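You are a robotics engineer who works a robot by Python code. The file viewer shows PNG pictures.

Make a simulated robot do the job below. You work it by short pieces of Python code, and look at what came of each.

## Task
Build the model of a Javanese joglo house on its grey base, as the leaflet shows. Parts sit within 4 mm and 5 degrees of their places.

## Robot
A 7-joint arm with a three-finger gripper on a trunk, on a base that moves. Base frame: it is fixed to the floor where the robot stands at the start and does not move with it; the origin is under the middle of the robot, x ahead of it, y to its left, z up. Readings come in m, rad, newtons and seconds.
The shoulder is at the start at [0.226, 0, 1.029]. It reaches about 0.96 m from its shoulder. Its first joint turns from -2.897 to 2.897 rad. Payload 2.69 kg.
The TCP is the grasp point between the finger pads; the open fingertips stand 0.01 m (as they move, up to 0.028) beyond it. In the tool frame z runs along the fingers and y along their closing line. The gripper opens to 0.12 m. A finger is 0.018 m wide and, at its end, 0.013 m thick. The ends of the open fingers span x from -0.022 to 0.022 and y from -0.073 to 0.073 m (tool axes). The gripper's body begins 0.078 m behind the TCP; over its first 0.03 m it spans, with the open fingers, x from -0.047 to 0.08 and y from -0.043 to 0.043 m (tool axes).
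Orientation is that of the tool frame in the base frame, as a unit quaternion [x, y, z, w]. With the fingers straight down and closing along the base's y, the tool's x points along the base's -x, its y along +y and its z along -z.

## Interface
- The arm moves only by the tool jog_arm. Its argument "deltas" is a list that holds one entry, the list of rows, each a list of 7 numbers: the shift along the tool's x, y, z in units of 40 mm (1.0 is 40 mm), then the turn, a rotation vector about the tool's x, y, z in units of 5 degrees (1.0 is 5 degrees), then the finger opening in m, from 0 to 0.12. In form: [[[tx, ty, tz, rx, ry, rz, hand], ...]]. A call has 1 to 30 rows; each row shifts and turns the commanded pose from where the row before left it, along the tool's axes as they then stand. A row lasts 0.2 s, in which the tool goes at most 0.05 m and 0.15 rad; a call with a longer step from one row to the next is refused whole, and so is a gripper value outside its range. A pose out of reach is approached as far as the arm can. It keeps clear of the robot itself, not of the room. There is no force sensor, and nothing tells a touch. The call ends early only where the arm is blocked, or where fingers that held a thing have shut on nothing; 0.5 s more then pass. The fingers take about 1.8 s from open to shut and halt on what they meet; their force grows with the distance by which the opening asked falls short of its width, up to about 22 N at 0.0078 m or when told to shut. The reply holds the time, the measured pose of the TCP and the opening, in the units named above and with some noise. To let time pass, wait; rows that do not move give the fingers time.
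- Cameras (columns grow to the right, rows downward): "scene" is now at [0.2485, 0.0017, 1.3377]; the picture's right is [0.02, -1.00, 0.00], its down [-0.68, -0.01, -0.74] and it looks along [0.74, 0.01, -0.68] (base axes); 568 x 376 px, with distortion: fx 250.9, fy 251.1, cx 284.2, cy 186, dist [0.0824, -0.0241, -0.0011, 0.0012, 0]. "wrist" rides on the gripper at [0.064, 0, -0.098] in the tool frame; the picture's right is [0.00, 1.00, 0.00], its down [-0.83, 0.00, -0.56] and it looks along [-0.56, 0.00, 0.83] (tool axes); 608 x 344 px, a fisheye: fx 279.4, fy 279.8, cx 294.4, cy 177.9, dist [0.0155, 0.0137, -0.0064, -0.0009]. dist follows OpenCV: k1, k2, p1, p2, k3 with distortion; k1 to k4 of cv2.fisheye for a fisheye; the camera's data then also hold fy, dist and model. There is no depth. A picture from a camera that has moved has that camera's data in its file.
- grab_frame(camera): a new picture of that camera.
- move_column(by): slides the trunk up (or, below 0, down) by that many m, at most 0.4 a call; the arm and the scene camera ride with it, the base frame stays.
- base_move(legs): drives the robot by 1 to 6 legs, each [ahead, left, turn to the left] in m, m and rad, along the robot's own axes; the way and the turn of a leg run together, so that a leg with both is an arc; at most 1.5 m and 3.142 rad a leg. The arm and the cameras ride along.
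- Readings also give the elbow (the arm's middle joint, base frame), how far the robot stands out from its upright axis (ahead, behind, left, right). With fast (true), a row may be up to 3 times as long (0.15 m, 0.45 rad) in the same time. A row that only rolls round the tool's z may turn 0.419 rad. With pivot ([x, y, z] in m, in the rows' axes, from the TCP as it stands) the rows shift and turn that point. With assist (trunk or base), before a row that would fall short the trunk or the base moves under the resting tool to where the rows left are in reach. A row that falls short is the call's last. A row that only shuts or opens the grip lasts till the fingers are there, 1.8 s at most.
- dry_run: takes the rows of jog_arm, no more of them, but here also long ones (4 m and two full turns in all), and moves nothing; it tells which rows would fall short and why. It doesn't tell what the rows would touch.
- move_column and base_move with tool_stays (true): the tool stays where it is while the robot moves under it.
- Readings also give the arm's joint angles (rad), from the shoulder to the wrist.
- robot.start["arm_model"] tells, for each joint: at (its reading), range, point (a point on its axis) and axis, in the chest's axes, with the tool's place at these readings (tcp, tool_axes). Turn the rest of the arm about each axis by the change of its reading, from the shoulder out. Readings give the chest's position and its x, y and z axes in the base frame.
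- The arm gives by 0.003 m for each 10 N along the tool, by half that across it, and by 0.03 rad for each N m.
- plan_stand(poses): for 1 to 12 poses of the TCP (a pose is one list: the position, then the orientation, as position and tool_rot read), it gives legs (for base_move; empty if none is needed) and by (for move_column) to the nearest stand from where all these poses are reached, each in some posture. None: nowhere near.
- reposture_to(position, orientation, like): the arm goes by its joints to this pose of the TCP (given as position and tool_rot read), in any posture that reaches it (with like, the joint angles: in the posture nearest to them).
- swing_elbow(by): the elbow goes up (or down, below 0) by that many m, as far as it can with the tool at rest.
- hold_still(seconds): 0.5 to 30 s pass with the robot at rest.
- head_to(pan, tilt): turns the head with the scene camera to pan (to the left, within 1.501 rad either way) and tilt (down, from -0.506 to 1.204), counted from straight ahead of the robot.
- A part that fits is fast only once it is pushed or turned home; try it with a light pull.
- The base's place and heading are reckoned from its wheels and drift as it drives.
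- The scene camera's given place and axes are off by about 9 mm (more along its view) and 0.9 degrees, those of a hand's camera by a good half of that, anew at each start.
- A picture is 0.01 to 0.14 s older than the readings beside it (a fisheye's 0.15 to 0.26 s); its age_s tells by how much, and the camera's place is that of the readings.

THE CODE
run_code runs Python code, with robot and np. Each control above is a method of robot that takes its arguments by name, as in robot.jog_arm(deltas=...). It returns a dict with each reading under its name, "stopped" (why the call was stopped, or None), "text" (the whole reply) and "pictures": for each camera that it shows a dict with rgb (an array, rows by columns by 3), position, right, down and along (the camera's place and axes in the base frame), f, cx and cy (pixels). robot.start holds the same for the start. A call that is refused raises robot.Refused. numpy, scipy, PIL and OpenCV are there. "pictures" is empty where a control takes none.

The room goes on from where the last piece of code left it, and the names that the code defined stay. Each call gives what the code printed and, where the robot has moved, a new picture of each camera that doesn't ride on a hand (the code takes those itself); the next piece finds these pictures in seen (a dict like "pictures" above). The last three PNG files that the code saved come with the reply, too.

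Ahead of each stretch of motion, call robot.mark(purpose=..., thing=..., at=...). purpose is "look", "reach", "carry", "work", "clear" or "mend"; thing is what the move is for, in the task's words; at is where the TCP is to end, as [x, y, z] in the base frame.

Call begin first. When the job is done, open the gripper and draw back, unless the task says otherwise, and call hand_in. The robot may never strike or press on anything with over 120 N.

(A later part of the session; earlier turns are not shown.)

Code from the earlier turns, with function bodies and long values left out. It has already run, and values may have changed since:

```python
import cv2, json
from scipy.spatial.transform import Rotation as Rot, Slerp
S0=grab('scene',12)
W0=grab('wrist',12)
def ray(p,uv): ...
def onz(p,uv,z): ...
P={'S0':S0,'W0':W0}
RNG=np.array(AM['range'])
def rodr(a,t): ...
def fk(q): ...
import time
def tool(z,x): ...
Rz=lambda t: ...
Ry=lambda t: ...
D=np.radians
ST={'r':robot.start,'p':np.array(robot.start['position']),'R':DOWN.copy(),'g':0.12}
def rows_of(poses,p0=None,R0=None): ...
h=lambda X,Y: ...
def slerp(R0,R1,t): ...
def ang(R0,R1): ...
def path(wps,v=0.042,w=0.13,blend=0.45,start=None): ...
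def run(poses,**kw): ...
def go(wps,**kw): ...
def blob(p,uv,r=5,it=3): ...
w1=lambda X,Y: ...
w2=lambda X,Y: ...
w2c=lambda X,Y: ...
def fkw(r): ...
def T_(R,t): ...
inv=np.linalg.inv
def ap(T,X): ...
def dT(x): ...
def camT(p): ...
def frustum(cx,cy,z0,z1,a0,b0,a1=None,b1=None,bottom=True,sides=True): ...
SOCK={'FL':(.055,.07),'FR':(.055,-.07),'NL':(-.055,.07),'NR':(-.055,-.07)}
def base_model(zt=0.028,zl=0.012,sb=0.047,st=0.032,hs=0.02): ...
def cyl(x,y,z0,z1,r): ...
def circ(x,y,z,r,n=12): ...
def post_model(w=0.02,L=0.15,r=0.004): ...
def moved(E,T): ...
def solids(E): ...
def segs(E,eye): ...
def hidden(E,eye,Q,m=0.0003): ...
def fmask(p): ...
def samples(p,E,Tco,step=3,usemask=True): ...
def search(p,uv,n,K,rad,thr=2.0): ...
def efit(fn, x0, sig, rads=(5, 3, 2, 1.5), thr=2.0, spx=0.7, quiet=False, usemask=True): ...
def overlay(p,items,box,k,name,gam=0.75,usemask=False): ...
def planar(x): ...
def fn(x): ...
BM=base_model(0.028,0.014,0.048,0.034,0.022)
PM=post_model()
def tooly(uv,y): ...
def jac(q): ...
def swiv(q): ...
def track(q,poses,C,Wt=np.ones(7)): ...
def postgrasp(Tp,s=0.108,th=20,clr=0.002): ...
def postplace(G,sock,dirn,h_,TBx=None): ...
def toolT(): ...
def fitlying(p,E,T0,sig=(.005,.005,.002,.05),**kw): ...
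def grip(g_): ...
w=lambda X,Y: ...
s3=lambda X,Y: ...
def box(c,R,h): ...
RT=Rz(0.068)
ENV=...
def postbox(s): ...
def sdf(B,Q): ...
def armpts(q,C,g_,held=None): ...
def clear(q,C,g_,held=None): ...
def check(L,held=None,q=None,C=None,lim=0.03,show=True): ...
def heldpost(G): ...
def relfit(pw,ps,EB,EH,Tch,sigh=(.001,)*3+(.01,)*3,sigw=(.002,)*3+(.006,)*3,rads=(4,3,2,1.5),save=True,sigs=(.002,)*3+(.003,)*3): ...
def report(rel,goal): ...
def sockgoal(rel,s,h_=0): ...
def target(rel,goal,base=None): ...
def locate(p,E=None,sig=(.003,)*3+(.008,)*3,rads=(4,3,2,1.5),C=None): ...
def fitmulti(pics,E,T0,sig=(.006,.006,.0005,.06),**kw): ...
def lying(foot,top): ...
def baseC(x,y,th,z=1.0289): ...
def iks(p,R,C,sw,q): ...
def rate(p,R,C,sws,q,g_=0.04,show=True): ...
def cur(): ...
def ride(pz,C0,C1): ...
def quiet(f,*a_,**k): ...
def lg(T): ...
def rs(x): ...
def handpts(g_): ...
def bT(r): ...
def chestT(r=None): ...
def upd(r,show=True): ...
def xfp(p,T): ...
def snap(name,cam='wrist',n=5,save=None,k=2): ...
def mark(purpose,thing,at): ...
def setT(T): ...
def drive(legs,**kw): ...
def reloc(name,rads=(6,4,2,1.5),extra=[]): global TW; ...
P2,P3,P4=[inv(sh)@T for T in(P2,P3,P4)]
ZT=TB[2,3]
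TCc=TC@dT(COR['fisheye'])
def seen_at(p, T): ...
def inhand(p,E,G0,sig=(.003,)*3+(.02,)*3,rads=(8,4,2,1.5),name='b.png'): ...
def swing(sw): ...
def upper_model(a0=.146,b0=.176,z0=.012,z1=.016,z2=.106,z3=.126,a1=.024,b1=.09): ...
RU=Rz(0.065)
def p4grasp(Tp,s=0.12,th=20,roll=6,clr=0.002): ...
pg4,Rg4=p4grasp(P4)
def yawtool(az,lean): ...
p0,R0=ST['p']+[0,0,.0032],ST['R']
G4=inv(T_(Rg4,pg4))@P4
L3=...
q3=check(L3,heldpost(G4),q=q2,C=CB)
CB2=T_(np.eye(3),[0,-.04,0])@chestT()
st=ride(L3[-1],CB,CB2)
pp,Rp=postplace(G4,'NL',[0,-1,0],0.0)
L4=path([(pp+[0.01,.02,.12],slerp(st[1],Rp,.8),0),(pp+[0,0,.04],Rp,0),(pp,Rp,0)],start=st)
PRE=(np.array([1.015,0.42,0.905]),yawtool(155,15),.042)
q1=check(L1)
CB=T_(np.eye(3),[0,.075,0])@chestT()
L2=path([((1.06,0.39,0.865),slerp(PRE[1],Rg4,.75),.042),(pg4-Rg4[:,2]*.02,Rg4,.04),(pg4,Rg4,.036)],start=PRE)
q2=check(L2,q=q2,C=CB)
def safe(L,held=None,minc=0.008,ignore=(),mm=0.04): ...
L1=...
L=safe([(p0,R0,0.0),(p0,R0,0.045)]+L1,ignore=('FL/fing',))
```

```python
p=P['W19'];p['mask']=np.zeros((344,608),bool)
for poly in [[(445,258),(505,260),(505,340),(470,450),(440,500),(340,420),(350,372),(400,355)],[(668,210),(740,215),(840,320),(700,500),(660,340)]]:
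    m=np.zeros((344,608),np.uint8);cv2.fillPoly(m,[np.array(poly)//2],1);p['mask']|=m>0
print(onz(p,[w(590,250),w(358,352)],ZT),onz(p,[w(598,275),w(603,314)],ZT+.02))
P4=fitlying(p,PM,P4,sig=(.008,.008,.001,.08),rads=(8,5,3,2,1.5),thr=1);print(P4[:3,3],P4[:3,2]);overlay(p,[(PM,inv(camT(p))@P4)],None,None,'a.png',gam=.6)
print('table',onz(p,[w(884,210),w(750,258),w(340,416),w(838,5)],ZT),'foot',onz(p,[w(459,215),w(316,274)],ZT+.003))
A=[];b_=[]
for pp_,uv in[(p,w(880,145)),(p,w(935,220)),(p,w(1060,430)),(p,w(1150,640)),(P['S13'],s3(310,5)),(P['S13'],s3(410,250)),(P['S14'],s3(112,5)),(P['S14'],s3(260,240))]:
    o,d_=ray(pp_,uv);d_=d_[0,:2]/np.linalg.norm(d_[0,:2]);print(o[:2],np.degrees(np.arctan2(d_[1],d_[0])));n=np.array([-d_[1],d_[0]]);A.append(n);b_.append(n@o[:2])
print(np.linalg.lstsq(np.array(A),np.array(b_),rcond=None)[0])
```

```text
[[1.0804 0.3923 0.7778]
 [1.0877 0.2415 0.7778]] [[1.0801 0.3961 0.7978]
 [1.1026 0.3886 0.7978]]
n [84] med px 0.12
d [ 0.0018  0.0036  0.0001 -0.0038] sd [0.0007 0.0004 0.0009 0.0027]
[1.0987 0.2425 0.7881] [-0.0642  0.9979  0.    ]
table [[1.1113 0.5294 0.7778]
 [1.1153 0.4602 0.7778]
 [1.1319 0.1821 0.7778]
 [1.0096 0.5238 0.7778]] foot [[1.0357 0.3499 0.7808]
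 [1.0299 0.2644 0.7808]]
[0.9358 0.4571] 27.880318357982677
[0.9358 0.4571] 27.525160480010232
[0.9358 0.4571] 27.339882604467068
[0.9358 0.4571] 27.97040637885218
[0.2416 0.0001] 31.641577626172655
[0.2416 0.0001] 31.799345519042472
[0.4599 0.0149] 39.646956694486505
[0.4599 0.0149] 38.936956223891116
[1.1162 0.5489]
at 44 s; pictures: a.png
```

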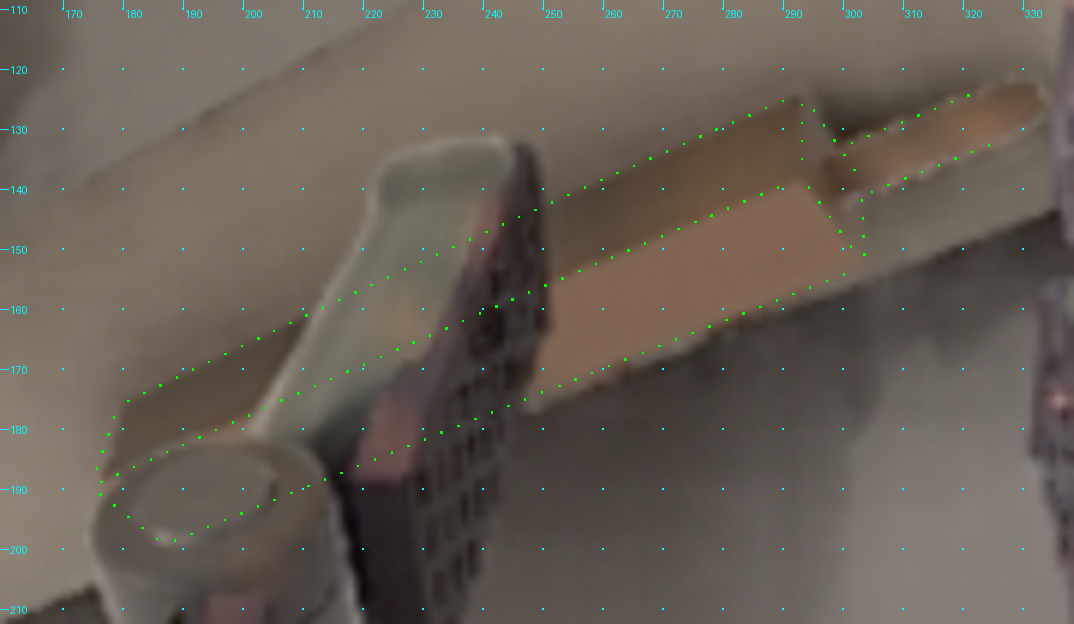

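```python
ENV['bwall']=box(np.array([1.1113,0.5294,1])+Rz(.06)@[0.104,0,0],Rz(.06),[0.1,2,1])
def p4grasp(Tp,s=0.12,th=19,roll=10,clr=0.0018):
    p_,R_=postgrasp(Tp,s,th,clr);ax=Tp[:3,2];c_=Tp[:3,3]+ax*s;Q=rodr(ax,-D(roll));return c_+Q@(p_-c_),Q@R_
pg4,Rg4=p4grasp(P4);qn=np.array(ST['r']['joint angles'])
CB=T_(np.eye(3),[0,.06,0])@chestT();q2=check([cur()],C=CB)
L2=path([((1.055,0.395,0.875),slerp(PRE[1],Rg4,.75),.034),(pg4-Rg4[:,2]*.03,Rg4,.031),(pg4,Rg4,.031)]);q3=check(L2,q=q2,C=CB,lim=.04)
r=drive([[0.0,0.06,0.0]],tool_stays=True)
POSTS=lambda *ss:sum([moved(solids(PM),T_(np.eye(3),[*SOCK[s_],.028])) for s_ in ss],[])
reloc('S20',extra=POSTS('FR','FL'));p=snap('W20',save='b.png');print(ST['p'],ST['pm'])
```

```text
rows 1 ikerr 0.0000 q [-1.19  1.64  1.37  1.15 -1.67 -1.55  0.47] swiv -7 margin [1.67 0.53 1.19 1.11 1.19 0.46 2.54] maxdq 0.00 
    {}
rows 11 ikerr 0.0001 q [-0.88  1.5   1.35  0.68 -1.71 -1.54  1.75] swiv -13 margin [1.67 0.53 1.2  0.64 1.14 0.43 1.25] maxdq 0.16 
    {'lwall/wrist': (23, 6), 'bwall/fing': (1, 10), 'bwall/body': (7, 10), 'leaf/body': (26, 3), 'up4/elbow': (25, 10), 'table/fing': (6, 10), 'bwall/wrist': (27, 10), 'bwall/fore': (38, 10), 'leaf/fore': (39, 10), 'bwall/cam': (33, 10)}
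t 46.2 stopped None pos [1.0159 0.4168 0.9065] err mm [ 0.9 -3.2  1.5] deg [0.28 0.11 0.12] grip 0.0426 
  q [-1.187, 1.637, 1.37, 1.145, -1.662, -1.546, 0.459] sw -8 elbow [0.6127, 0.3945, 1.0602] chest [0.3444, 0.0747, 1.0286]
[0.2194, 0.0776, -0.001] [[1.0, -0.0015, 0.0], [0.0015, 1.0, 0.0001], [0.0, -0.0001, 1.0]] [0.838, 0.306, 0.41, 0.306]
n [749] med px 0.11
reloc [ 0.     -0.0008  0.0012  0.      0.0002  0.0002 -0.0002 -0.0001  0.0001] [0.0007 0.0009 0.0013]
base in world [0.2185 0.0764 0.     0.     0.     0.0007]
[1.0146 0.4202 0.905 ] [1.0156 0.417  0.9065]
at 46 s; pictures: scene, a.png, b.png
```

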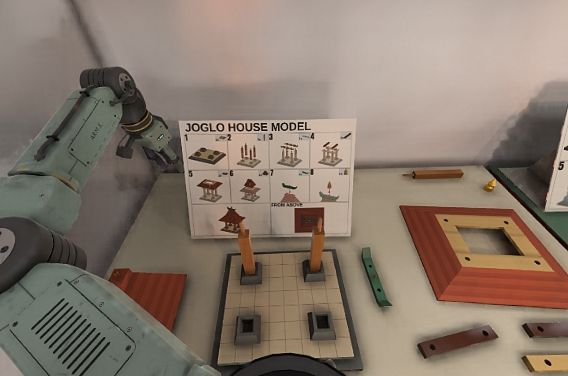

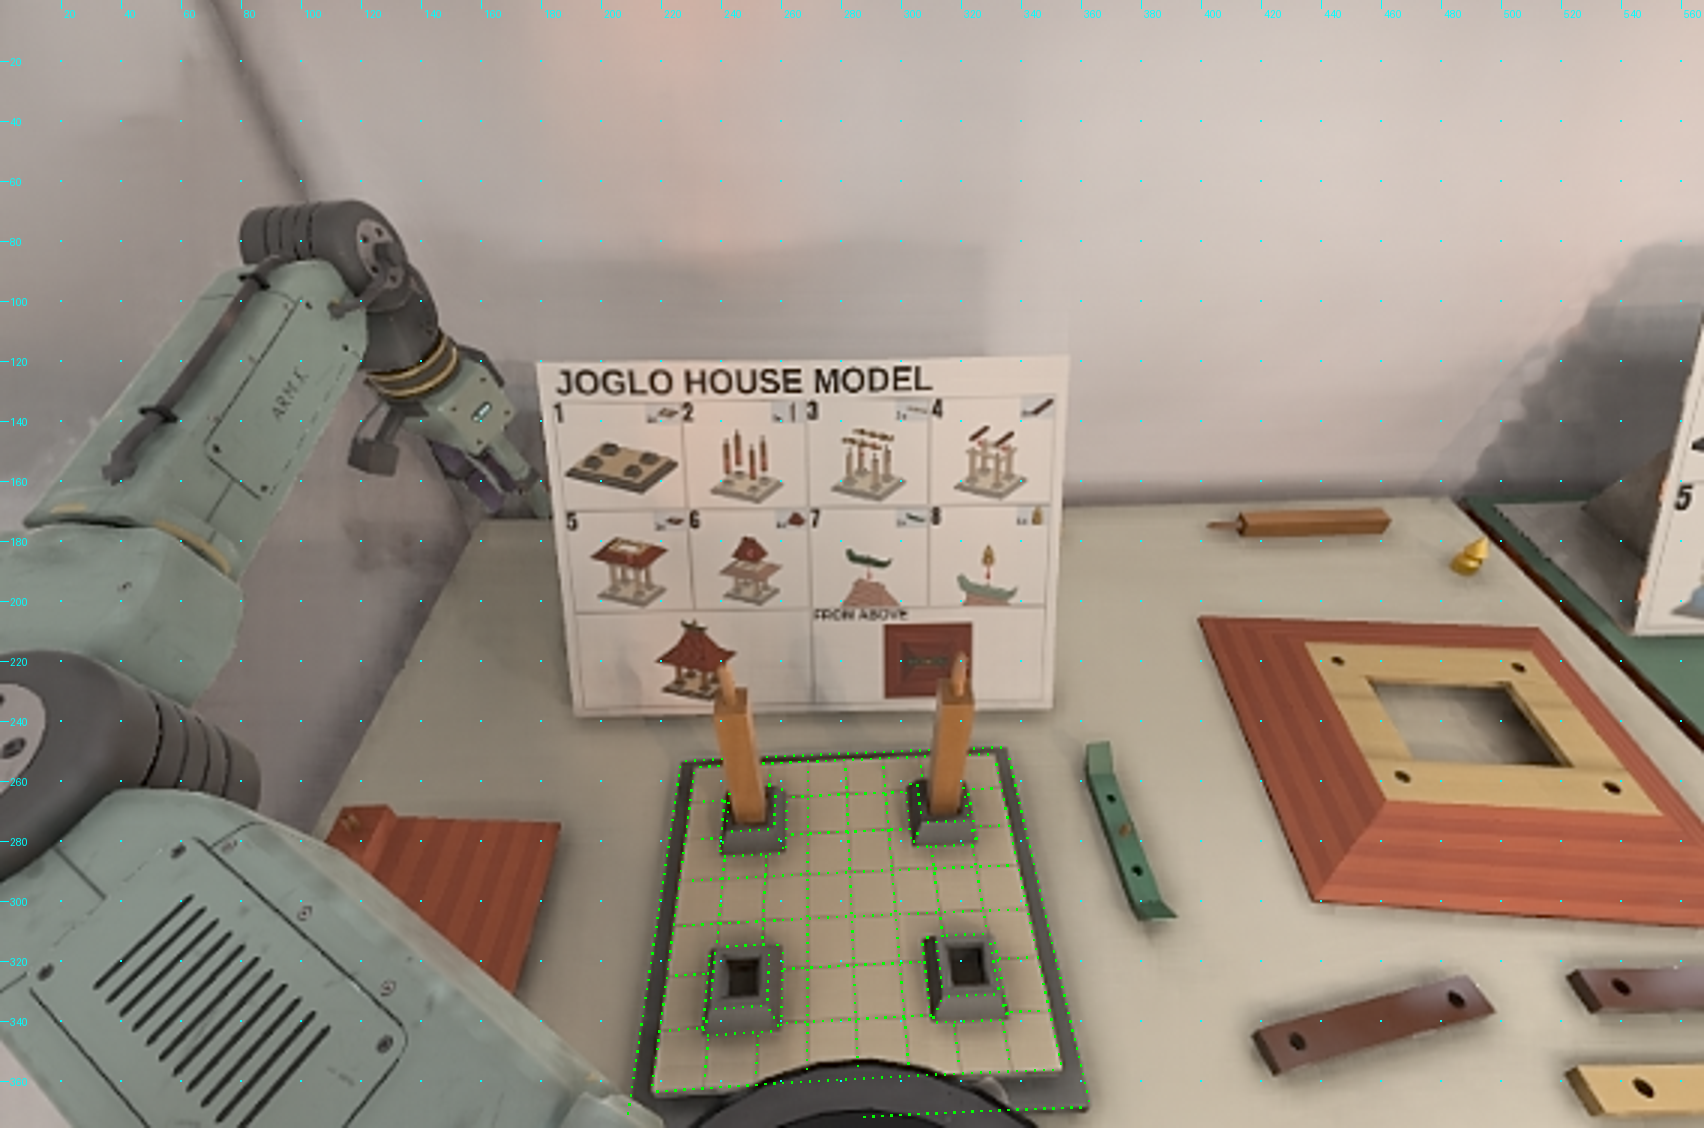

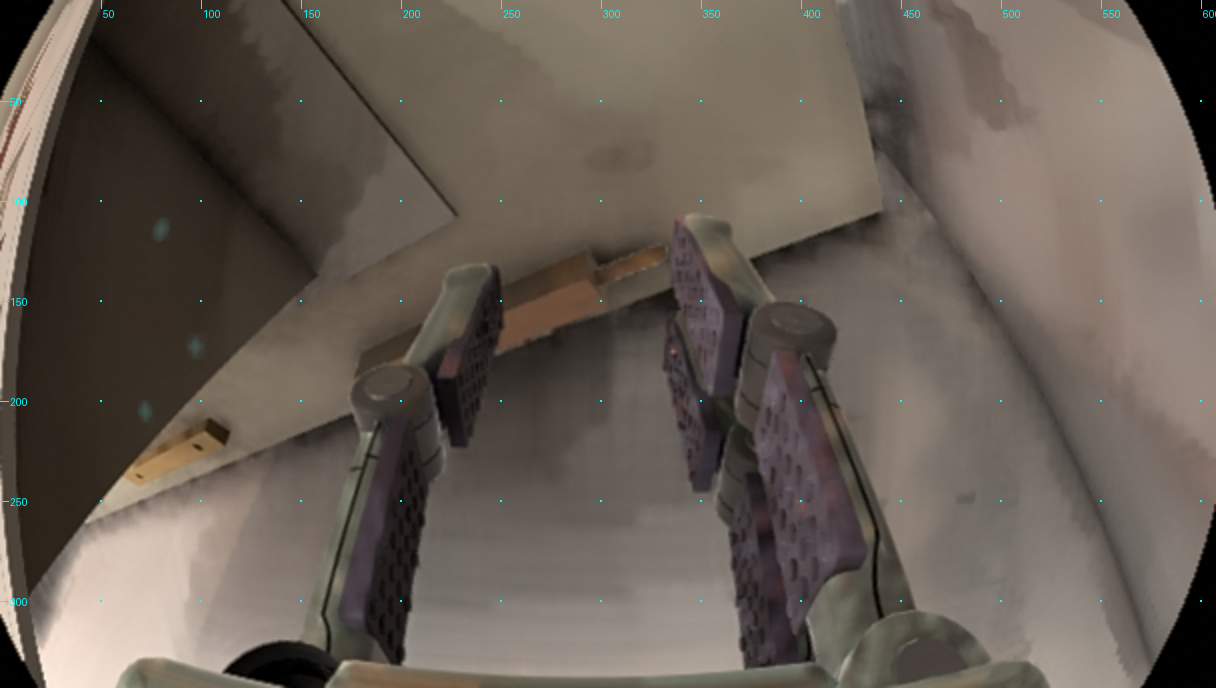

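```python
L=safe(path([((1.052,0.395,0.878),slerp(PRE[1],Rg4,.75),.034),(pg4-Rg4[:,2]*.03,Rg4,.031)]),minc=0.003);run(L)
p=snap('W21',save='a.png');P4b=fitlying(p,PM,P4,rads=(8,5,3,2,1.5),usemask=False);overlay(p,[(PM,inv(camT(p))@P4b)],None,None,'b.png');print(p4grasp(seen_at(p,P4b))[0]-pg4)
```

```text
rows 11 ikerr 0.0001 q [-0.88  1.54  1.33  0.65 -1.72 -1.58  1.76] swiv -14 margin [1.68 0.53 1.2  0.61 1.14 0.43 1.24] maxdq 0.15 
    {'lwall/wrist': (23, 6), 'bwall/fing': (6, 10), 'bwall/body': (12, 10), 'leaf/body': (25, 3)}
t 48.9 stopped None pos [1.0814 0.3764 0.841 ] err mm [ 0.8 -2.1 -0.1] deg [0.09 0.19 0.3 ] grip 0.0319 
  q [-0.878, 1.529, 1.307, 0.654, -1.689, -1.588, 1.751] sw -15 elbow [0.7, 0.3316, 1.024] chest [0.3453, 0.0751, 1.03]
n [209] med px 0.23
d [-0.0014 -0.0019 -0.0006 -0.003 ] sd [0.0001 0.0003 0.0005 0.001 ]
[-0.0002 -0.0009 -0.0008]
at 49 s; pictures: scene, a.png, b.png
```

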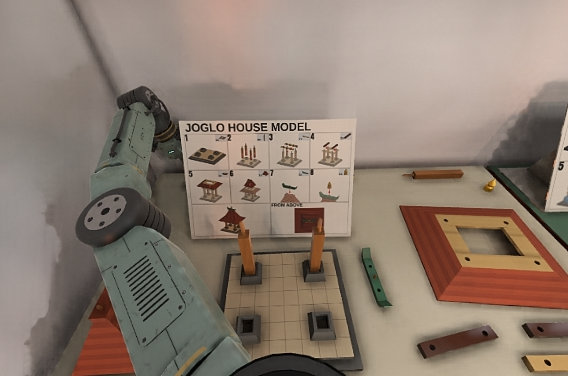

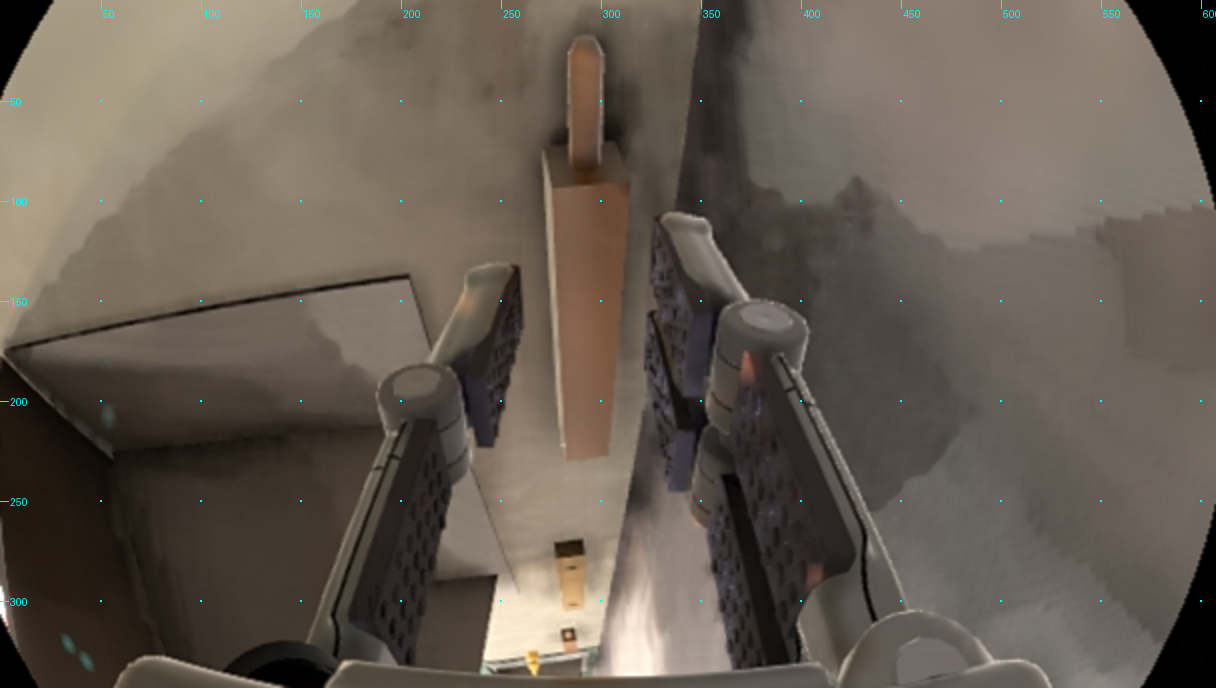

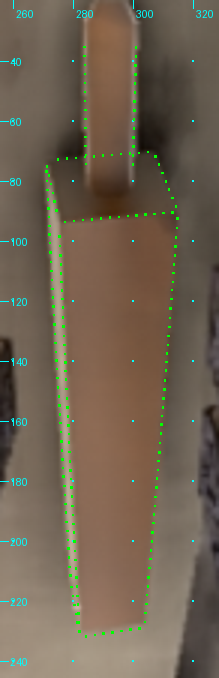

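```python
P4s=seen_at(p,P4b);pg4,Rg4=p4grasp(P4s)
go([(pg4,Rg4,None)],v=0.014);grip(0.0)
c_=P4s[:3,3];Q_=rodr(P4s[:3,2],-D(10));P4r=T_(Q_@P4s[:3,:3],c_+[0,0,.0015])
pw=snap('W22',save='a.png');Tch=inhand(pw,PM,inv(toolT())@P4r,sig=(.003,)*3+(.02,.02,.1));G4=TCc@Tch;print(G4)
```

```text
t 50.1 stopped None pos [1.0883 0.3668 0.8137] err mm [ 2.4 -1.4  1.3] deg [ 0.08 -0.29  0.17] grip 0.0319 
  q [-0.878, 1.484, 1.309, 0.684, -1.665, -1.546, 1.744] sw -16 elbow [0.6993, 0.3336, 1.006] chest [0.3452, 0.0751, 1.0301]
t 50.9 stopped None pos [1.0883 0.3669 0.8138] err mm [ 2.4 -1.3  1.4] deg [ 0.08 -0.29  0.17] grip 0.02 
  q [-0.878, 1.484, 1.307, 0.684, -1.665, -1.546, 1.744] sw -16 elbow [0.6993, 0.3336, 1.006] chest [0.3452, 0.0751, 1.03]
n [179] med px 0.19
inhand [ 0.0007  0.0011  0.0014  0.0065 -0.0076  0.0306] [0.0003 0.0002 0.0003 0.001  0.0024 0.0084]
[[ 0.3327 -0.0024  0.943  -0.1109]
 [-0.0259 -0.9996  0.0066 -0.0008]
 [ 0.9427 -0.0266 -0.3326  0.0643]
 [ 0.      0.      0.      1.    ]]
at 51 s; pictures: scene, a.png, b.png
```

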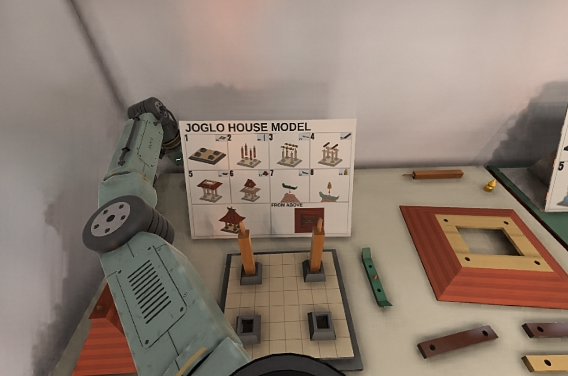

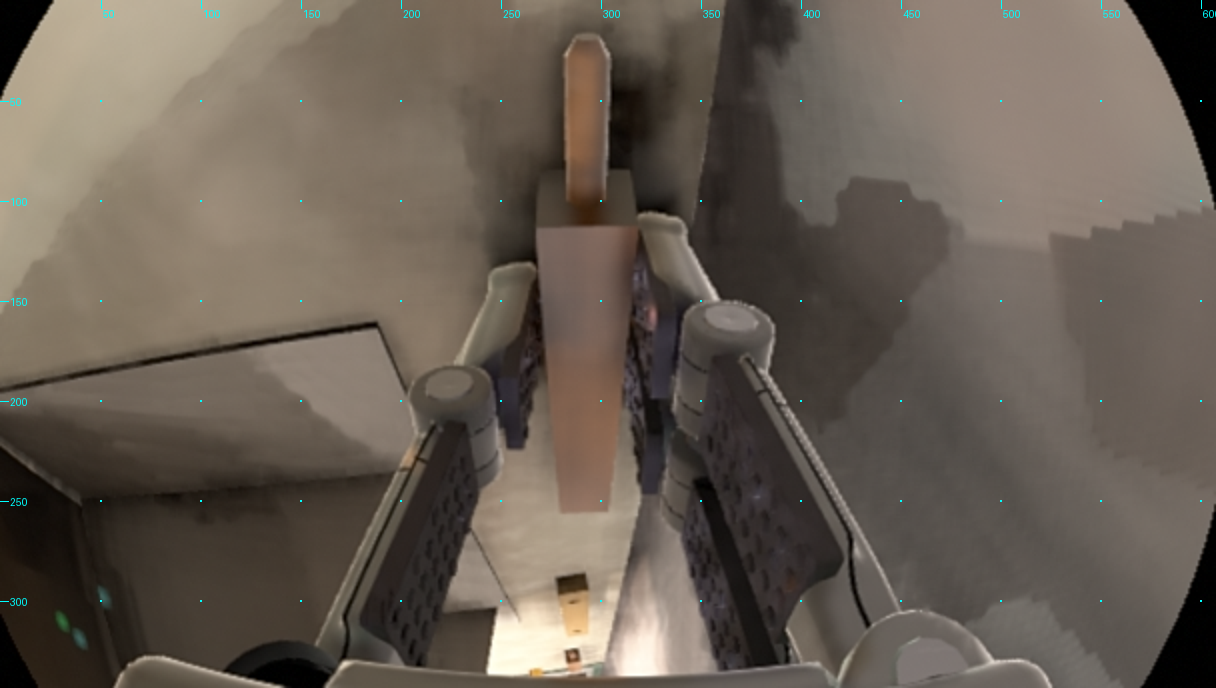

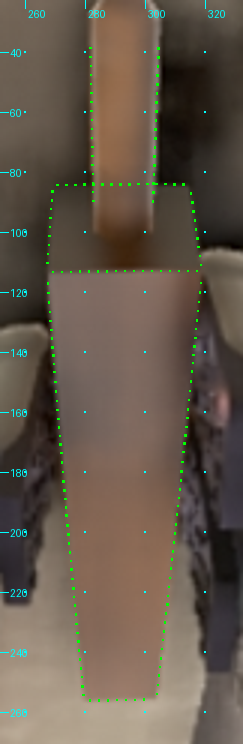

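```python
L3=path([(pg4+[-.008,.006,.035],Rg4,0),((1.035,0.42,0.875),yawtool(122,12),0),((0.96,0.43,0.945),yawtool(165,14),0)])
q3=check(L3,heldpost(G4));CB2=T_(np.eye(3),[0,-.085,0])@chestT();q3=check([L3[-1]],q=q3,C=CB2)
pp,Rp=postplace(G4,'NL',[0,-1,0],0.04)
L4=path([((0.82,0.40,1.04),yawtool(200,5),0),((0.68,0.27,1.08),slerp(yawtool(200,5),Rp,.7),0),(pp+[0,0,.04],Rp,0),(pp,Rp,0)],start=L3[-1]);q4=check(L4,heldpost(G4),q=q3,C=CB2)
safe(L3,heldpost(G4),minc=0.001)
mark('carry','third post to the near left socket',pp-[0,0,.04]);r=run(L3)
if not r['stopped']:
    drive([[0.0,-0.085,0.0]],tool_stays=True);reloc('S23',extra=POSTS('FR','FL'));p=snap('W23');Tch=inhand(p,PM,G4,rads=(4,2,1.5))
```

```text
rows 13 ikerr 0.0001 q [-1.34  1.65  1.28  1.34 -1.64 -1.63  0.24] swiv -10 margin [1.53 0.52 1.23 0.65 1.19 0.36 1.26] maxdq 0.15 
    {'table/fing': (20, 0), 'table/held': (12, 0), 'lwall/wrist': (19, 7), 'lwall/fore': (26, 12), 'bwall/fing': (9, 0), 'bwall/body': (9, 0), 'bwall/held': (22, 5), 'up4/elbow': (29, 0)}
rows 1 ikerr 0.0000 q [-1.28  1.67  1.29  1.01 -1.63 -1.64  0.5 ] swiv -11 margin [1.58 0.5  1.27 0.98 1.24 0.36 2.5 ] maxdq 0.00 
    {'lwall/wrist': (28, 0)}
rows 21 ikerr 0.0000 q [-2.18  1.51  1.48  2.01 -2.8  -1.72 -1.64] swiv -6 margin [0.69 0.17 1.09 0.55 0.   0.   1.34] maxdq 0.20 
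    {'lwall/wrist': (25, 13), 'base/held': (16, 20)}
rows 13 ikerr 0.0001 q [-1.34  1.65  1.28  1.34 -1.64 -1.63  0.24] swiv -10 margin [1.53 0.52 1.23 0.65 1.19 0.36 1.26] maxdq 0.15 
    {'table/fing': (20, 0), 'table/held': (12, 0), 'lwall/wrist': (19, 7), 'lwall/fore': (26, 12), 'bwall/fing': (9, 0), 'bwall/body': (9, 0), 'bwall/held': (22, 5), 'up4/elbow': (29, 0)}
t 53.9 stopped None pos [0.961  0.4278 0.9463] err mm [ 1.  -2.2  1.3] deg [ 0.26  0.17 -0.05] grip 0.02 
  q [-1.34, 1.693, 1.33, 1.34, -1.691, -1.595, 0.232] sw -6 elbow [0.5581, 0.4144, 1.0801] chest [0.3458, 0.0752, 1.0266]
t 56.2 stopped None pos [0.9605 0.4276 0.9461] err mm [ 0.5 -2.4  1.1] deg [ 0.28  0.17 -0.16] grip 0.02 
  q [-1.281, 1.688, 1.33, 1.023, -1.66, -1.623, 0.496] sw -9 elbow [0.5813, 0.3211, 1.0831] chest [0.3442, -0.0104, 1.0305]
[0.2227, -0.0075, -0.0] [[1.0, -0.0011, 0.0], [0.0011, 1.0, -0.0002], [0.0, 0.0002, 1.0]] [0.776, 0.306, 0.498, 0.306]
n [718] med px 0.11
reloc [ 0.0001  0.0013 -0.      0.      0.0002  0.0002 -0.0003 -0.0001  0.0001] [0.0007 0.0009 0.0014]
base in world [ 0.2221 -0.0074  0.      0.      0.      0.0016]
n [177] med px 0.16
inhand [ 0.0004  0.0001 -0.0009 -0.0001  0.0033  0.0038] [0.0003 0.0002 0.0003 0.001  0.0024 0.0074]
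at 56 s; pictures: scene, a.png, b.png
```

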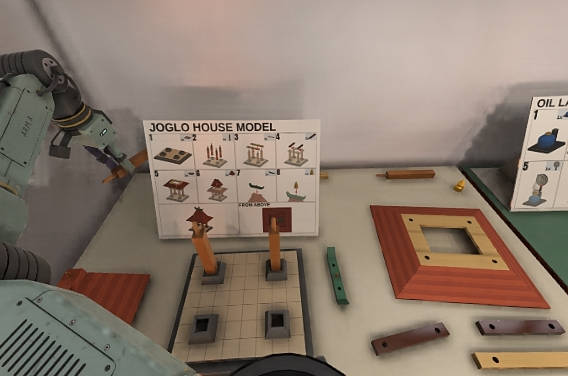

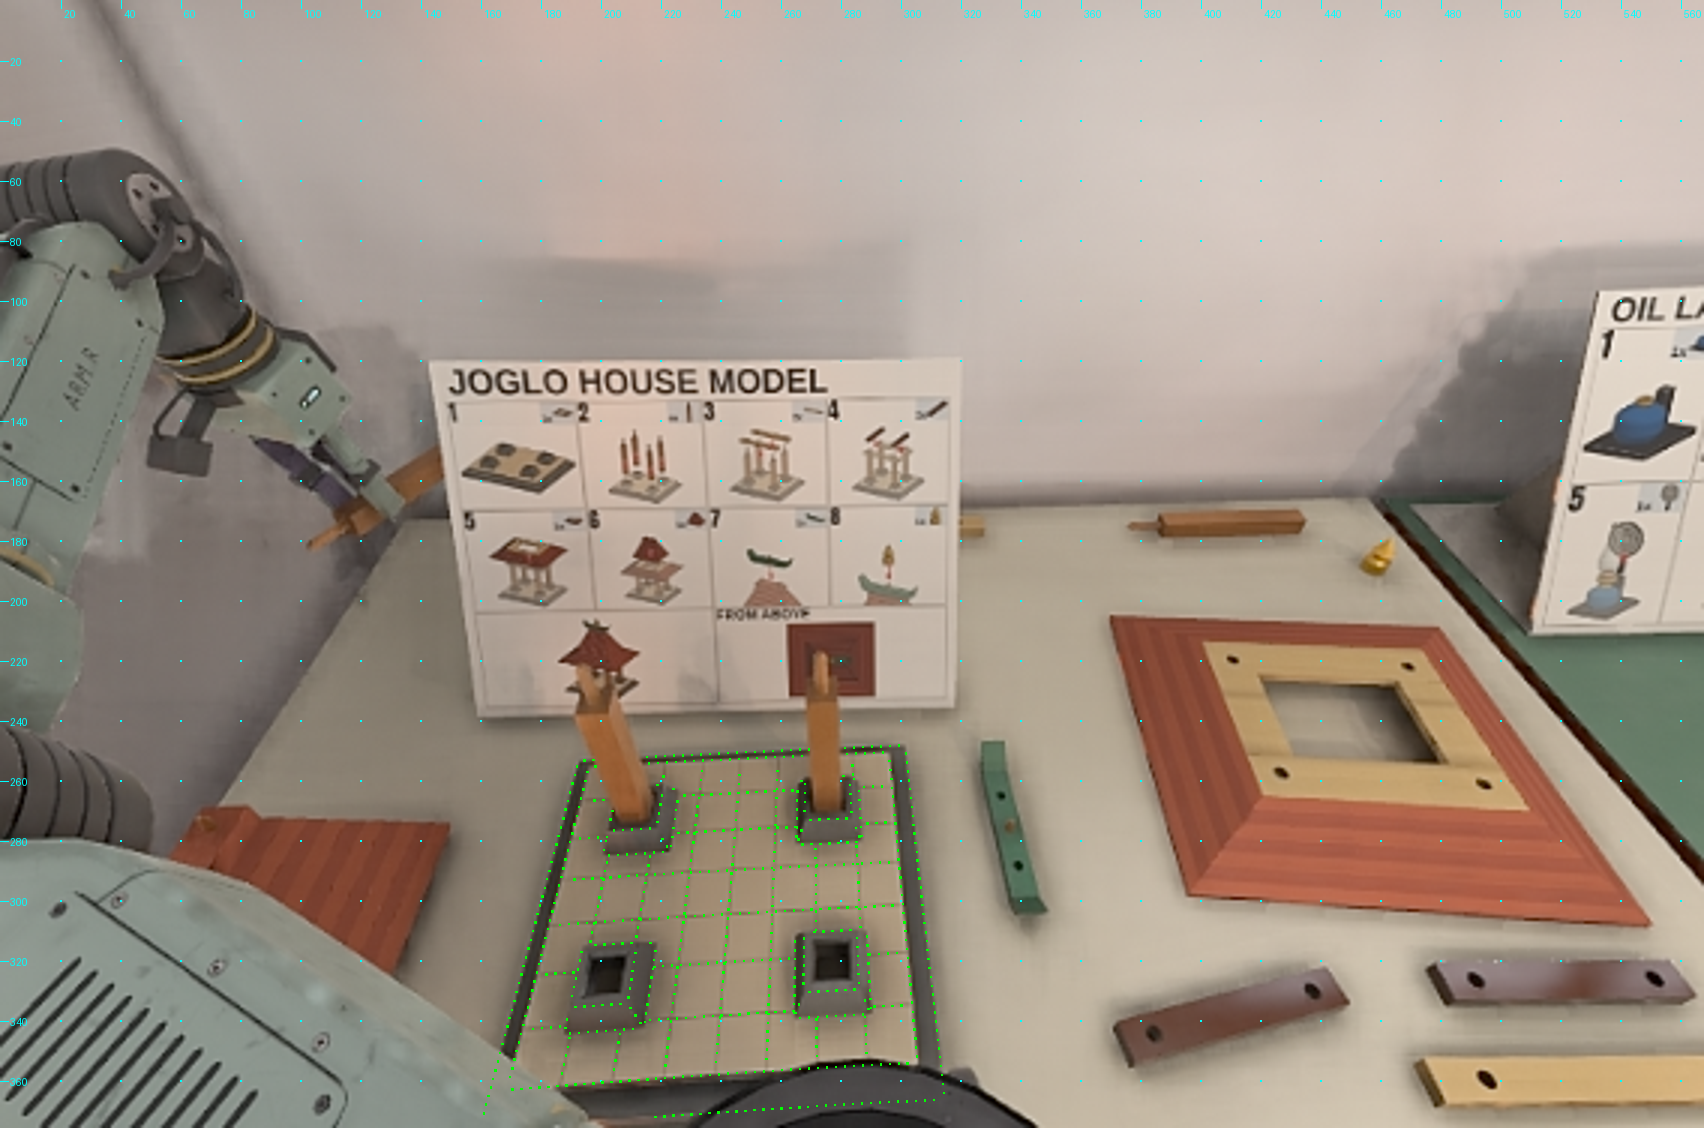

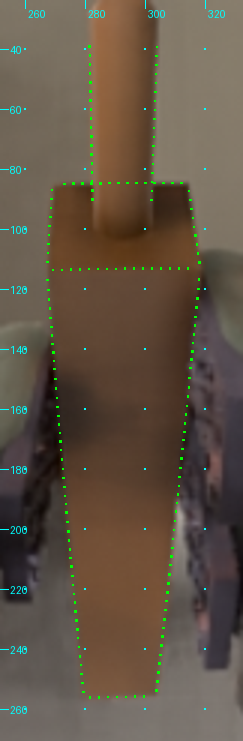

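```python
def zslerp(R0,R1,t,sgn=0):
    a_=np.cross(R0[:,2],R1[:,2]);n=np.linalg.norm(a_);th=np.arctan2(n,R0[:,2]@R1[:,2]);a_=a_/n if n>1e-9 else R0[:,0]
    M=(rodr(a_,th)@R0).T@R1;tw=np.arctan2(M[1,0],M[0,0])
    if sgn*tw<0:tw+=sgn*2*np.pi
    return rodr(a_,th*t)@R0@Rz(tw*t)
def score(L,held,q,C,ignore,want=0.03):
    Q=track(q,L,C);c=0
    for qq,l in zip(Q,L):
        Qp,r_,N=armpts(qq[:7],C,l[2],held);N=np.array(N)
        for k,B in ENV.items():
            d_=sdf(B,Qp)-r_
            for ig in ignore:
                if ig.split('/')[0]==k:d_[N==ig.split('/')[1]]=1
            c+=(max(0,want-d_.min())/0.01)**2
    mar=np.minimum(Q[:,:7]-RNG[:,0],RNG[:,1]-Q[:,:7]);c+=((np.maximum(0,.25-mar)/.1)**2).sum()+Q[:,7].max()*3000
    pp_=np.array([l[0] for l in L]);return c+len(L)*.5+np.linalg.norm(np.diff(pp_,axis=0),axis=1).sum()*30+(np.diff(Q[:,:7],axis=0)**2).sum()*3
def optim(wps,free,held=None,q=None,C=None,start=None,ignore=(),T=25,want=0.03,**kw):
    q=ST['r']['joint angles'] if q is None else q;C=chestT() if C is None else C;rg=np.random.default_rng(0);W=[(np.array(a_,float),b_,c_) for a_,b_,c_ in wps]
    best=score(path(W,start=start,**kw),held,q,C,ignore,want);b0=best;t0=time.time();n=0
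    while time.time()-t0<T:
        W2=list(W);s_=rg.choice([.4,1.]);i=rg.choice(free);n+=1
        W2[i]=(W[i][0]+rg.normal(size=3)*.025*s_*(rg.random()<.7),Rot.from_rotvec(rg.normal(size=3)*.18*s_*(rg.random()<.7)).as_matrix()@W[i][1],W[i][2])
        c=score(path(W2,start=start,**kw),held,q,C,ignore,want)
        if c<best:best,W=c,W2
    print('optim',n,round(b0,1),round(best,1),[np.round(W[i][0],3) for i in free]);return path(W,start=start,**kw)
G4=TCc@Tch;pp,Rp=postplace(G4,'NL',[0,-1,0],0.045)
L4=optim([((0.82,0.39,1.03),zslerp(ST['R'],Rp,.25),0),((0.66,0.26,1.06),zslerp(ST['R'],Rp,.75),0),(pp+[0,0,.035],Rp,0),(pp,Rp,0)],[0,1],heldpost(G4));q4=check(L4,heldpost(G4))
check(path([(pp-[0,0,.047],Rp,0)],start=L4[-1]),q=q4)
```

```text
optim 341 187.1 31.7 [array([0.895, 0.392, 0.964]), array([0.708, 0.243, 0.984])]
rows 24 ikerr 0.0001 q [-2.13  1.28  1.31  2.01 -2.7  -1.81 -1.87] swiv -22 margin [0.74 0.42 1.21 0.56 0.13 0.2  1.11] maxdq 0.16 
    {'lwall/wrist': (30, 0), 'base/held': (21, 23)}
rows 3 ikerr 0.0001 q [-2.15  1.21  1.39  2.01 -2.6  -1.83 -1.82] swiv -23 margin [0.71 0.9  1.17 0.56 0.19 0.18 1.14] maxdq 0.05 
    {'up3/body': (19, 2), 'up4/body': (19, 2), 'up4/wrist': (28, 2)}
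at 56 s; pictures: none, as the robot has not moved
```

```python
r=run(safe(L4,heldpost(G4)))
pw=snap('W24');ps=snap('S24','scene');rel,Tch,x=relfit(pw,ps,BM+POSTS('FR','FL'),PM,Tch,rads=(6,4,2,1.5));report(rel,sockgoal(rel,'NL'))
```

```text
rows 24 ikerr 0.0001 q [-2.13  1.28  1.31  2.01 -2.7  -1.81 -1.87] swiv -22 margin [0.74 0.42 1.21 0.56 0.13 0.2  1.11] maxdq 0.16 
    {'lwall/wrist': (30, 0), 'base/held': (21, 23)}
t 61.9 stopped None pos [0.6288 0.1742 0.9765] err mm [ 1.7 -4.4 -1. ] deg [ 0.17  0.19 -0.15] grip 0.02 
  q [-2.087, 1.161, 1.222, 2.019, -2.648, -1.861, -1.99] sw -30 elbow [0.3087, 0.296, 0.8994] chest [0.3448, -0.0108, 1.0328]
n [649, 162, 698, 62] med px 0.14
[[ 0.0019 -0.003  -0.0012 -0.005  -0.0031  0.0031]
 [-0.0003  0.0001 -0.0002  0.0019  0.0026 -0.0031]
 [-0.0005  0.0009  0.0002  0.0009  0.0005  0.0002]]
offset mm [ 0.97 -2.02 45.72] deg [ 0.58 -0.24 -0.34]
at 62 s; pictures: scene, a.png, b.png
```

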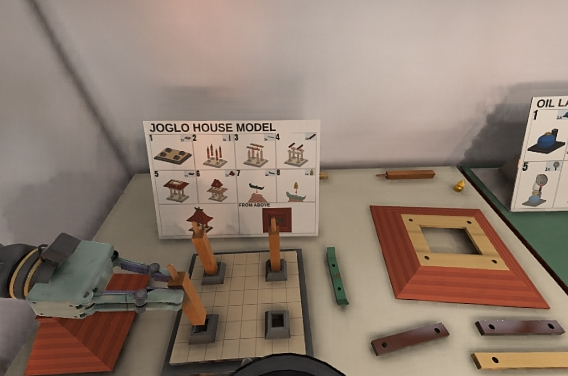

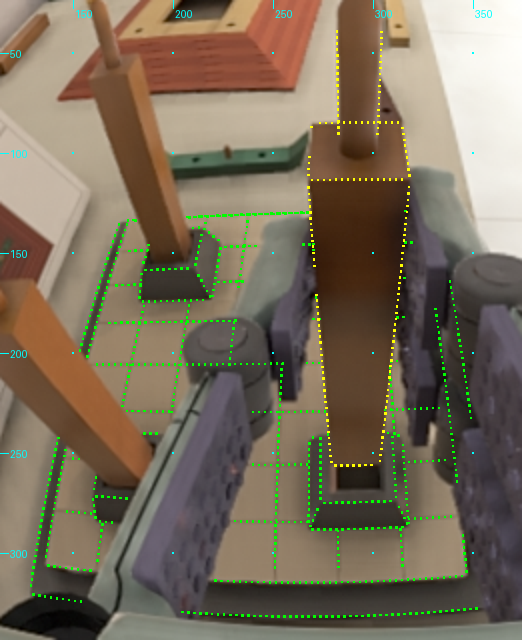

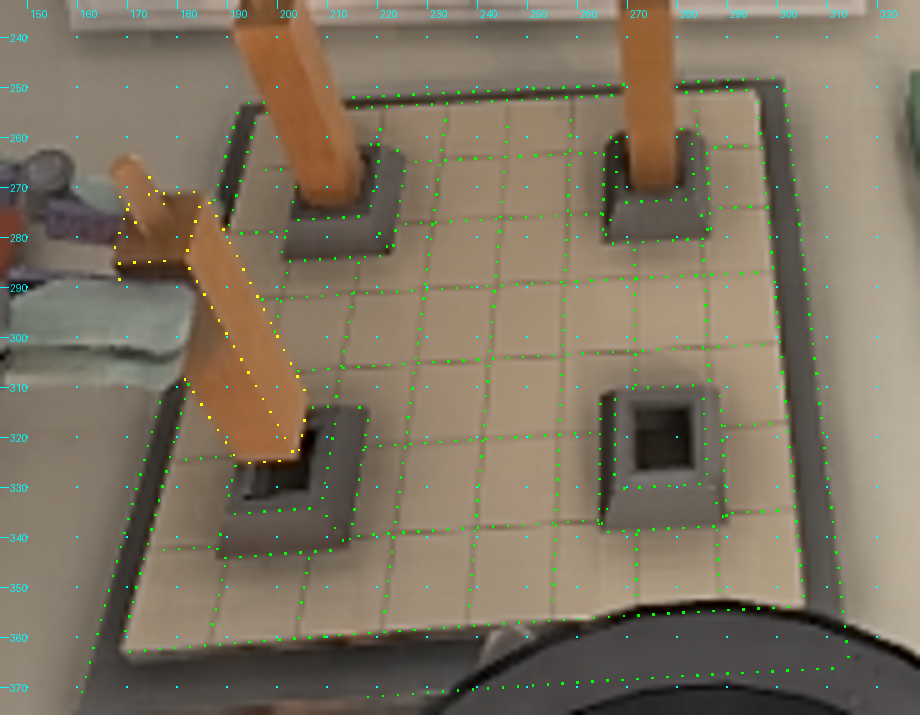

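```python
def insert_post(s,tag,others):
    global rel,Tch
    EB=BM+POSTS(*others)
    run(safe(path([target(rel,sockgoal(rel,s,0.027))],v=0.015)))
    pw=snap('W'+tag+'a');ps=snap('S'+tag+'a','scene');rel,Tch,x=quiet(relfit,pw,ps,EB,PM,Tch);g0=sockgoal(rel,s);report(rel,g0)
    assert np.linalg.norm((rel-g0)[:2,3])<0.0025
    run(safe(path([target(rel,sockgoal(rel,s,0.021)),target(rel,sockgoal(rel,s,-0.003))],v=0.009,blend=.2)))
    pw=snap('W'+tag+'b');ps=snap('S'+tag+'b','scene');rel,Tch,x=quiet(relfit,pw,ps,EB,PM,Tch);report(rel,sockgoal(rel,s))
insert_post('NL','25',('FR','FL'))
```

```text
rows 3 ikerr 0.0000 q [-2.11  1.12  1.26  2.   -2.61 -1.88 -1.96] swiv -31 margin [0.75 1.01 1.31 0.56 0.22 0.12 1.02] maxdq 0.02 
    {'up4/body': (28, 2)}
t 62.8 stopped None pos [0.6275 0.1791 0.9581] err mm [ 1.2 -2.7 -0.4] deg [ 0.13  0.12 -0.29] grip 0.02 
  q [-2.096, 1.108, 1.236, 2.009, -2.604, -1.887, -1.988] sw -32 elbow [0.3083, 0.2899, 0.8806] chest [0.343, -0.0113, 1.0309]
offset mm [ 0.05  0.39 26.46] deg [-0.17  0.23  0.17]
rows 6 ikerr 0.0000 q [-2.12  1.06  1.28  2.   -2.54 -1.91 -1.94] swiv -33 margin [0.75 1.06 1.28 0.57 0.26 0.09 1.02] maxdq 0.02 
    {'up3/body': (16, 5), 'up4/body': (16, 5), 'up4/wrist': (27, 5)}
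t 64.9 stopped None pos [0.6257 0.1781 0.9334] err mm [-0.1 -2.9  4.3] deg [-0.34  0.03 -0.11] grip 0.02 
  q [-2.075, 0.958, 1.192, 2.005, -2.515, -1.97, -2.046] sw -40 elbow [0.3269, 0.2701, 0.8361] chest [0.3431, -0.0102, 1.0322]
offset mm [ 0.24  0.18 -0.2 ] deg [-0.22 -0.42 -0.04]
at 65 s; pictures: scene, a.png, b.png
```

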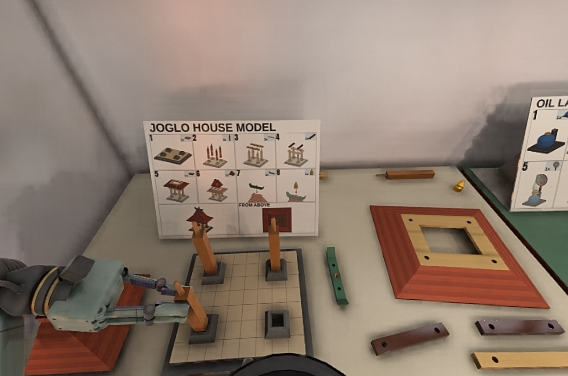

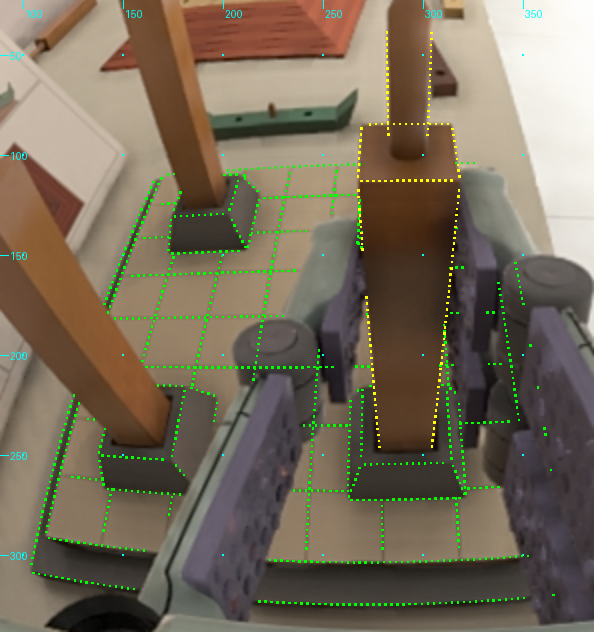

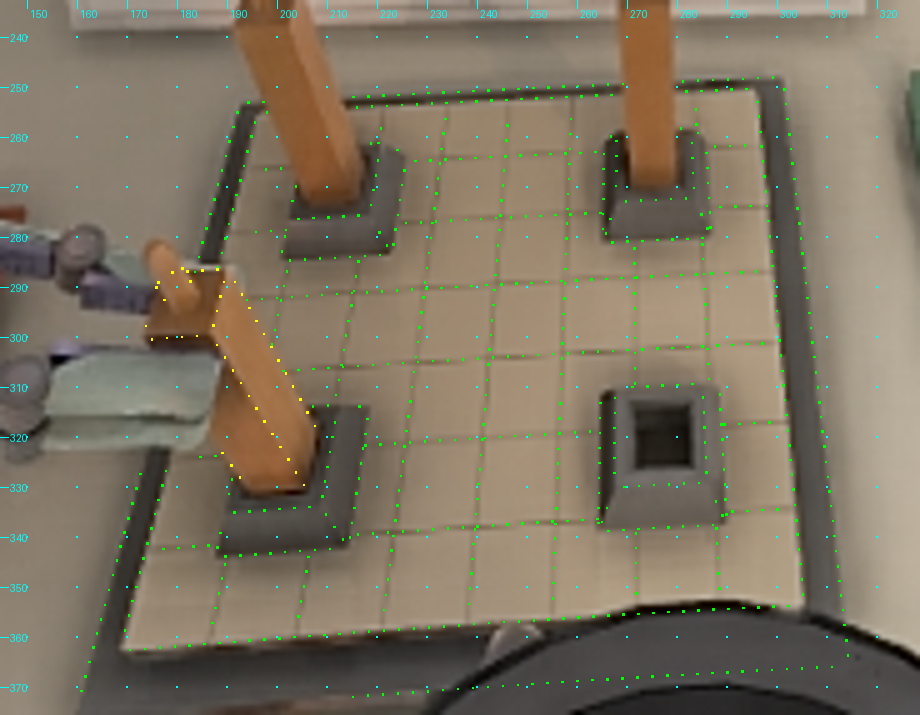

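```python
ENV['NL']=postbox('NL');C=chestT()
pg2,Rg2=p4grasp(P2,roll=9);G2=inv(T_(*postgrasp(P2,.12,19)[::-1]))@P2
qr=np.array([.7,1.7,-1.7,.9,1.6,-1.4,1.5])
print('P2');o=rate(pg2,Rg2,C,[180,160,140],qr)
print('NR');rate(*postplace(G2,'NR',[0,1,0],0),C,[-160,180,160],[1.8,1.5,-1.5,2.4,2.6,-1.2,1.8])
p0,R0=ST['p']+[0,0,.0035],ST['R']
def jline(qa,qb,n=25):
    Q=np.linspace(qa,qb,n);T=np.array([ap(C,fk(q_)[0]) for q_ in Q]);u=T[-1]-T[0];s_=np.clip((T-T[0])@u/(u@u),0,1);dev=np.linalg.norm(T-T[0]-s_[:,None]*u,axis=1);o={}
    for q_ in Q:
        for k,v in clear(q_,C,.04).items():o[k]=min(o.get(k,1),round(float(v),3))
    print('dev %.3f'%dev.max(),'xmax %.2f zmin %.2f zmax %.2f'%(T[:,0].max(),T[:,2].min(),T[:,2].max()),o)
for ps_ in [(0.82,0.27,1.22),(0.86,0.25,1.25),(0.88,0.22,1.20)]:
    Rs=tool([.35,-.3,-.88],[-.6,-.8,0])
    L1=path([(p0-R0[:,2]*0.045+[0,0,.035],R0,.045),(p0+[.06,.05,.17],zslerp(R0,Rs,.3),.045),(ps_,Rs,.04)],start=(p0,R0,.045));q1=check(L1)
    for pe in[(0.98,-0.33,1.12),(0.99,-0.34,1.05)]:
        Re=yawtool(125,18);qe=iks(np.array(pe),Re,C,165,qr);print('   ',pe,np.round(qe,2));jline(q1,qe)
```

```text
P2
   sw 180 [ 0.83  1.57 -1.57  0.87  1.24 -1.41  1.59] margin 0.59 j2 ('bwall', 'wrist') 41
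   sw 160 [ 0.81  1.72 -1.89  0.87  1.55 -1.27  1.62] margin 0.45 j2 ('bwall', 'wrist') 41
   sw 140 [ 0.74  1.85 -2.22  0.87  1.88 -1.13  1.6 ] margin 0.32 j2 ('bwall', 'wrist') 41
NR
   sw -160 [ 2.03  1.22 -1.52  2.45  2.53 -1.4   1.96] margin 0.12 j4 None 80
   sw 180 [ 2.02  1.55 -1.64  2.45  2.73 -1.24  1.66] margin 0.12 j4 None 80
   sw 160 [ 1.98  1.87 -1.77  2.45  2.98 -1.14  1.32] margin -0.11 j5 None 80
rows 14 ikerr 0.0001 q [-1.48  1.85  0.76  1.35 -2.05 -1.99 -1.18] swiv -29 margin [0.8  0.31 1.4  0.59 0.25 0.   0.96] maxdq 0.11 
    {'lwall/wrist': (28, 2), 'up3/body': (27, 0), 'up4/body': (12, 0), 'NL/fing': (11, 0)}
    (0.98, -0.33, 1.12) [ 1.16  2.13 -1.48  1.16  1.79 -1.7   1.  ]
dev 0.351 xmax 1.09 zmin 1.12 zmax 1.53 {('NL', 'upper'): 0.076, ('bwall', 'fing'): 0.022, ('bwall', 'body'): 0.066}
    (0.99, -0.34, 1.05) [ 1.19  2.04 -1.53  1.27  1.74 -1.59  1.06]
dev 0.361 xmax 1.11 zmin 1.05 zmax 1.53 {('NL', 'upper'): 0.072, ('bwall', 'fing'): -0.002, ('bwall', 'body'): 0.047}
rows 14 ikerr 0.0001 q [-1.35  1.95  0.79  1.2  -2.03 -1.99 -1.17] swiv -27 margin [0.8  0.22 1.4  0.59 0.25 0.   0.96] maxdq 0.11 
    {'lwall/wrist': (28, 2), 'up3/body': (27, 0), 'up4/body': (12, 0), 'NL/fing': (11, 0)}
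    (0.98, -0.33, 1.12) [ 1.16  2.13 -1.48  1.16  1.79 -1.7   1.  ]
dev 0.332 xmax 1.09 zmin 1.12 zmax 1.54 {('bwall', 'fing'): 0.027, ('bwall', 'body'): 0.07}
    (0.99, -0.34, 1.05) [ 1.19  2.04 -1.53  1.27  1.74 -1.59  1.06]
dev 0.344 xmax 1.11 zmin 1.05 zmax 1.54 {('bwall', 'fing'): 0.002, ('bwall', 'body'): 0.05}
rows 14 ikerr 0.0001 q [-1.34  1.83  0.8   1.39 -1.99 -1.91 -1.28] swiv -27 margin [0.8  0.33 1.4  0.59 0.25 0.01 0.96] maxdq 0.09 
    {'lwall/wrist': (28, 2), 'up3/body': (27, 0), 'up4/body': (12, 0), 'NL/fing': (11, 0)}
    (0.98, -0.33, 1.12) [ 1.16  2.13 -1.48  1.16  1.79 -1.7   1.  ]
dev 0.363 xmax 1.09 zmin 1.12 zmax 1.54 {('NL', 'upper'): 0.071, ('bwall', 'fing'): 0.023, ('bwall', 'body'): 0.069}
    (0.99, -0.34, 1.05) [ 1.19  2.04 -1.53  1.27  1.74 -1.59  1.06]
dev 0.371 xmax 1.11 zmin 1.05 zmax 1.54 {('NL', 'upper'): 0.067, ('bwall', 'fing'): -0.0, ('bwall', 'body'): 0.049}
at 65 s; pictures: none, as the robot has not moved
```

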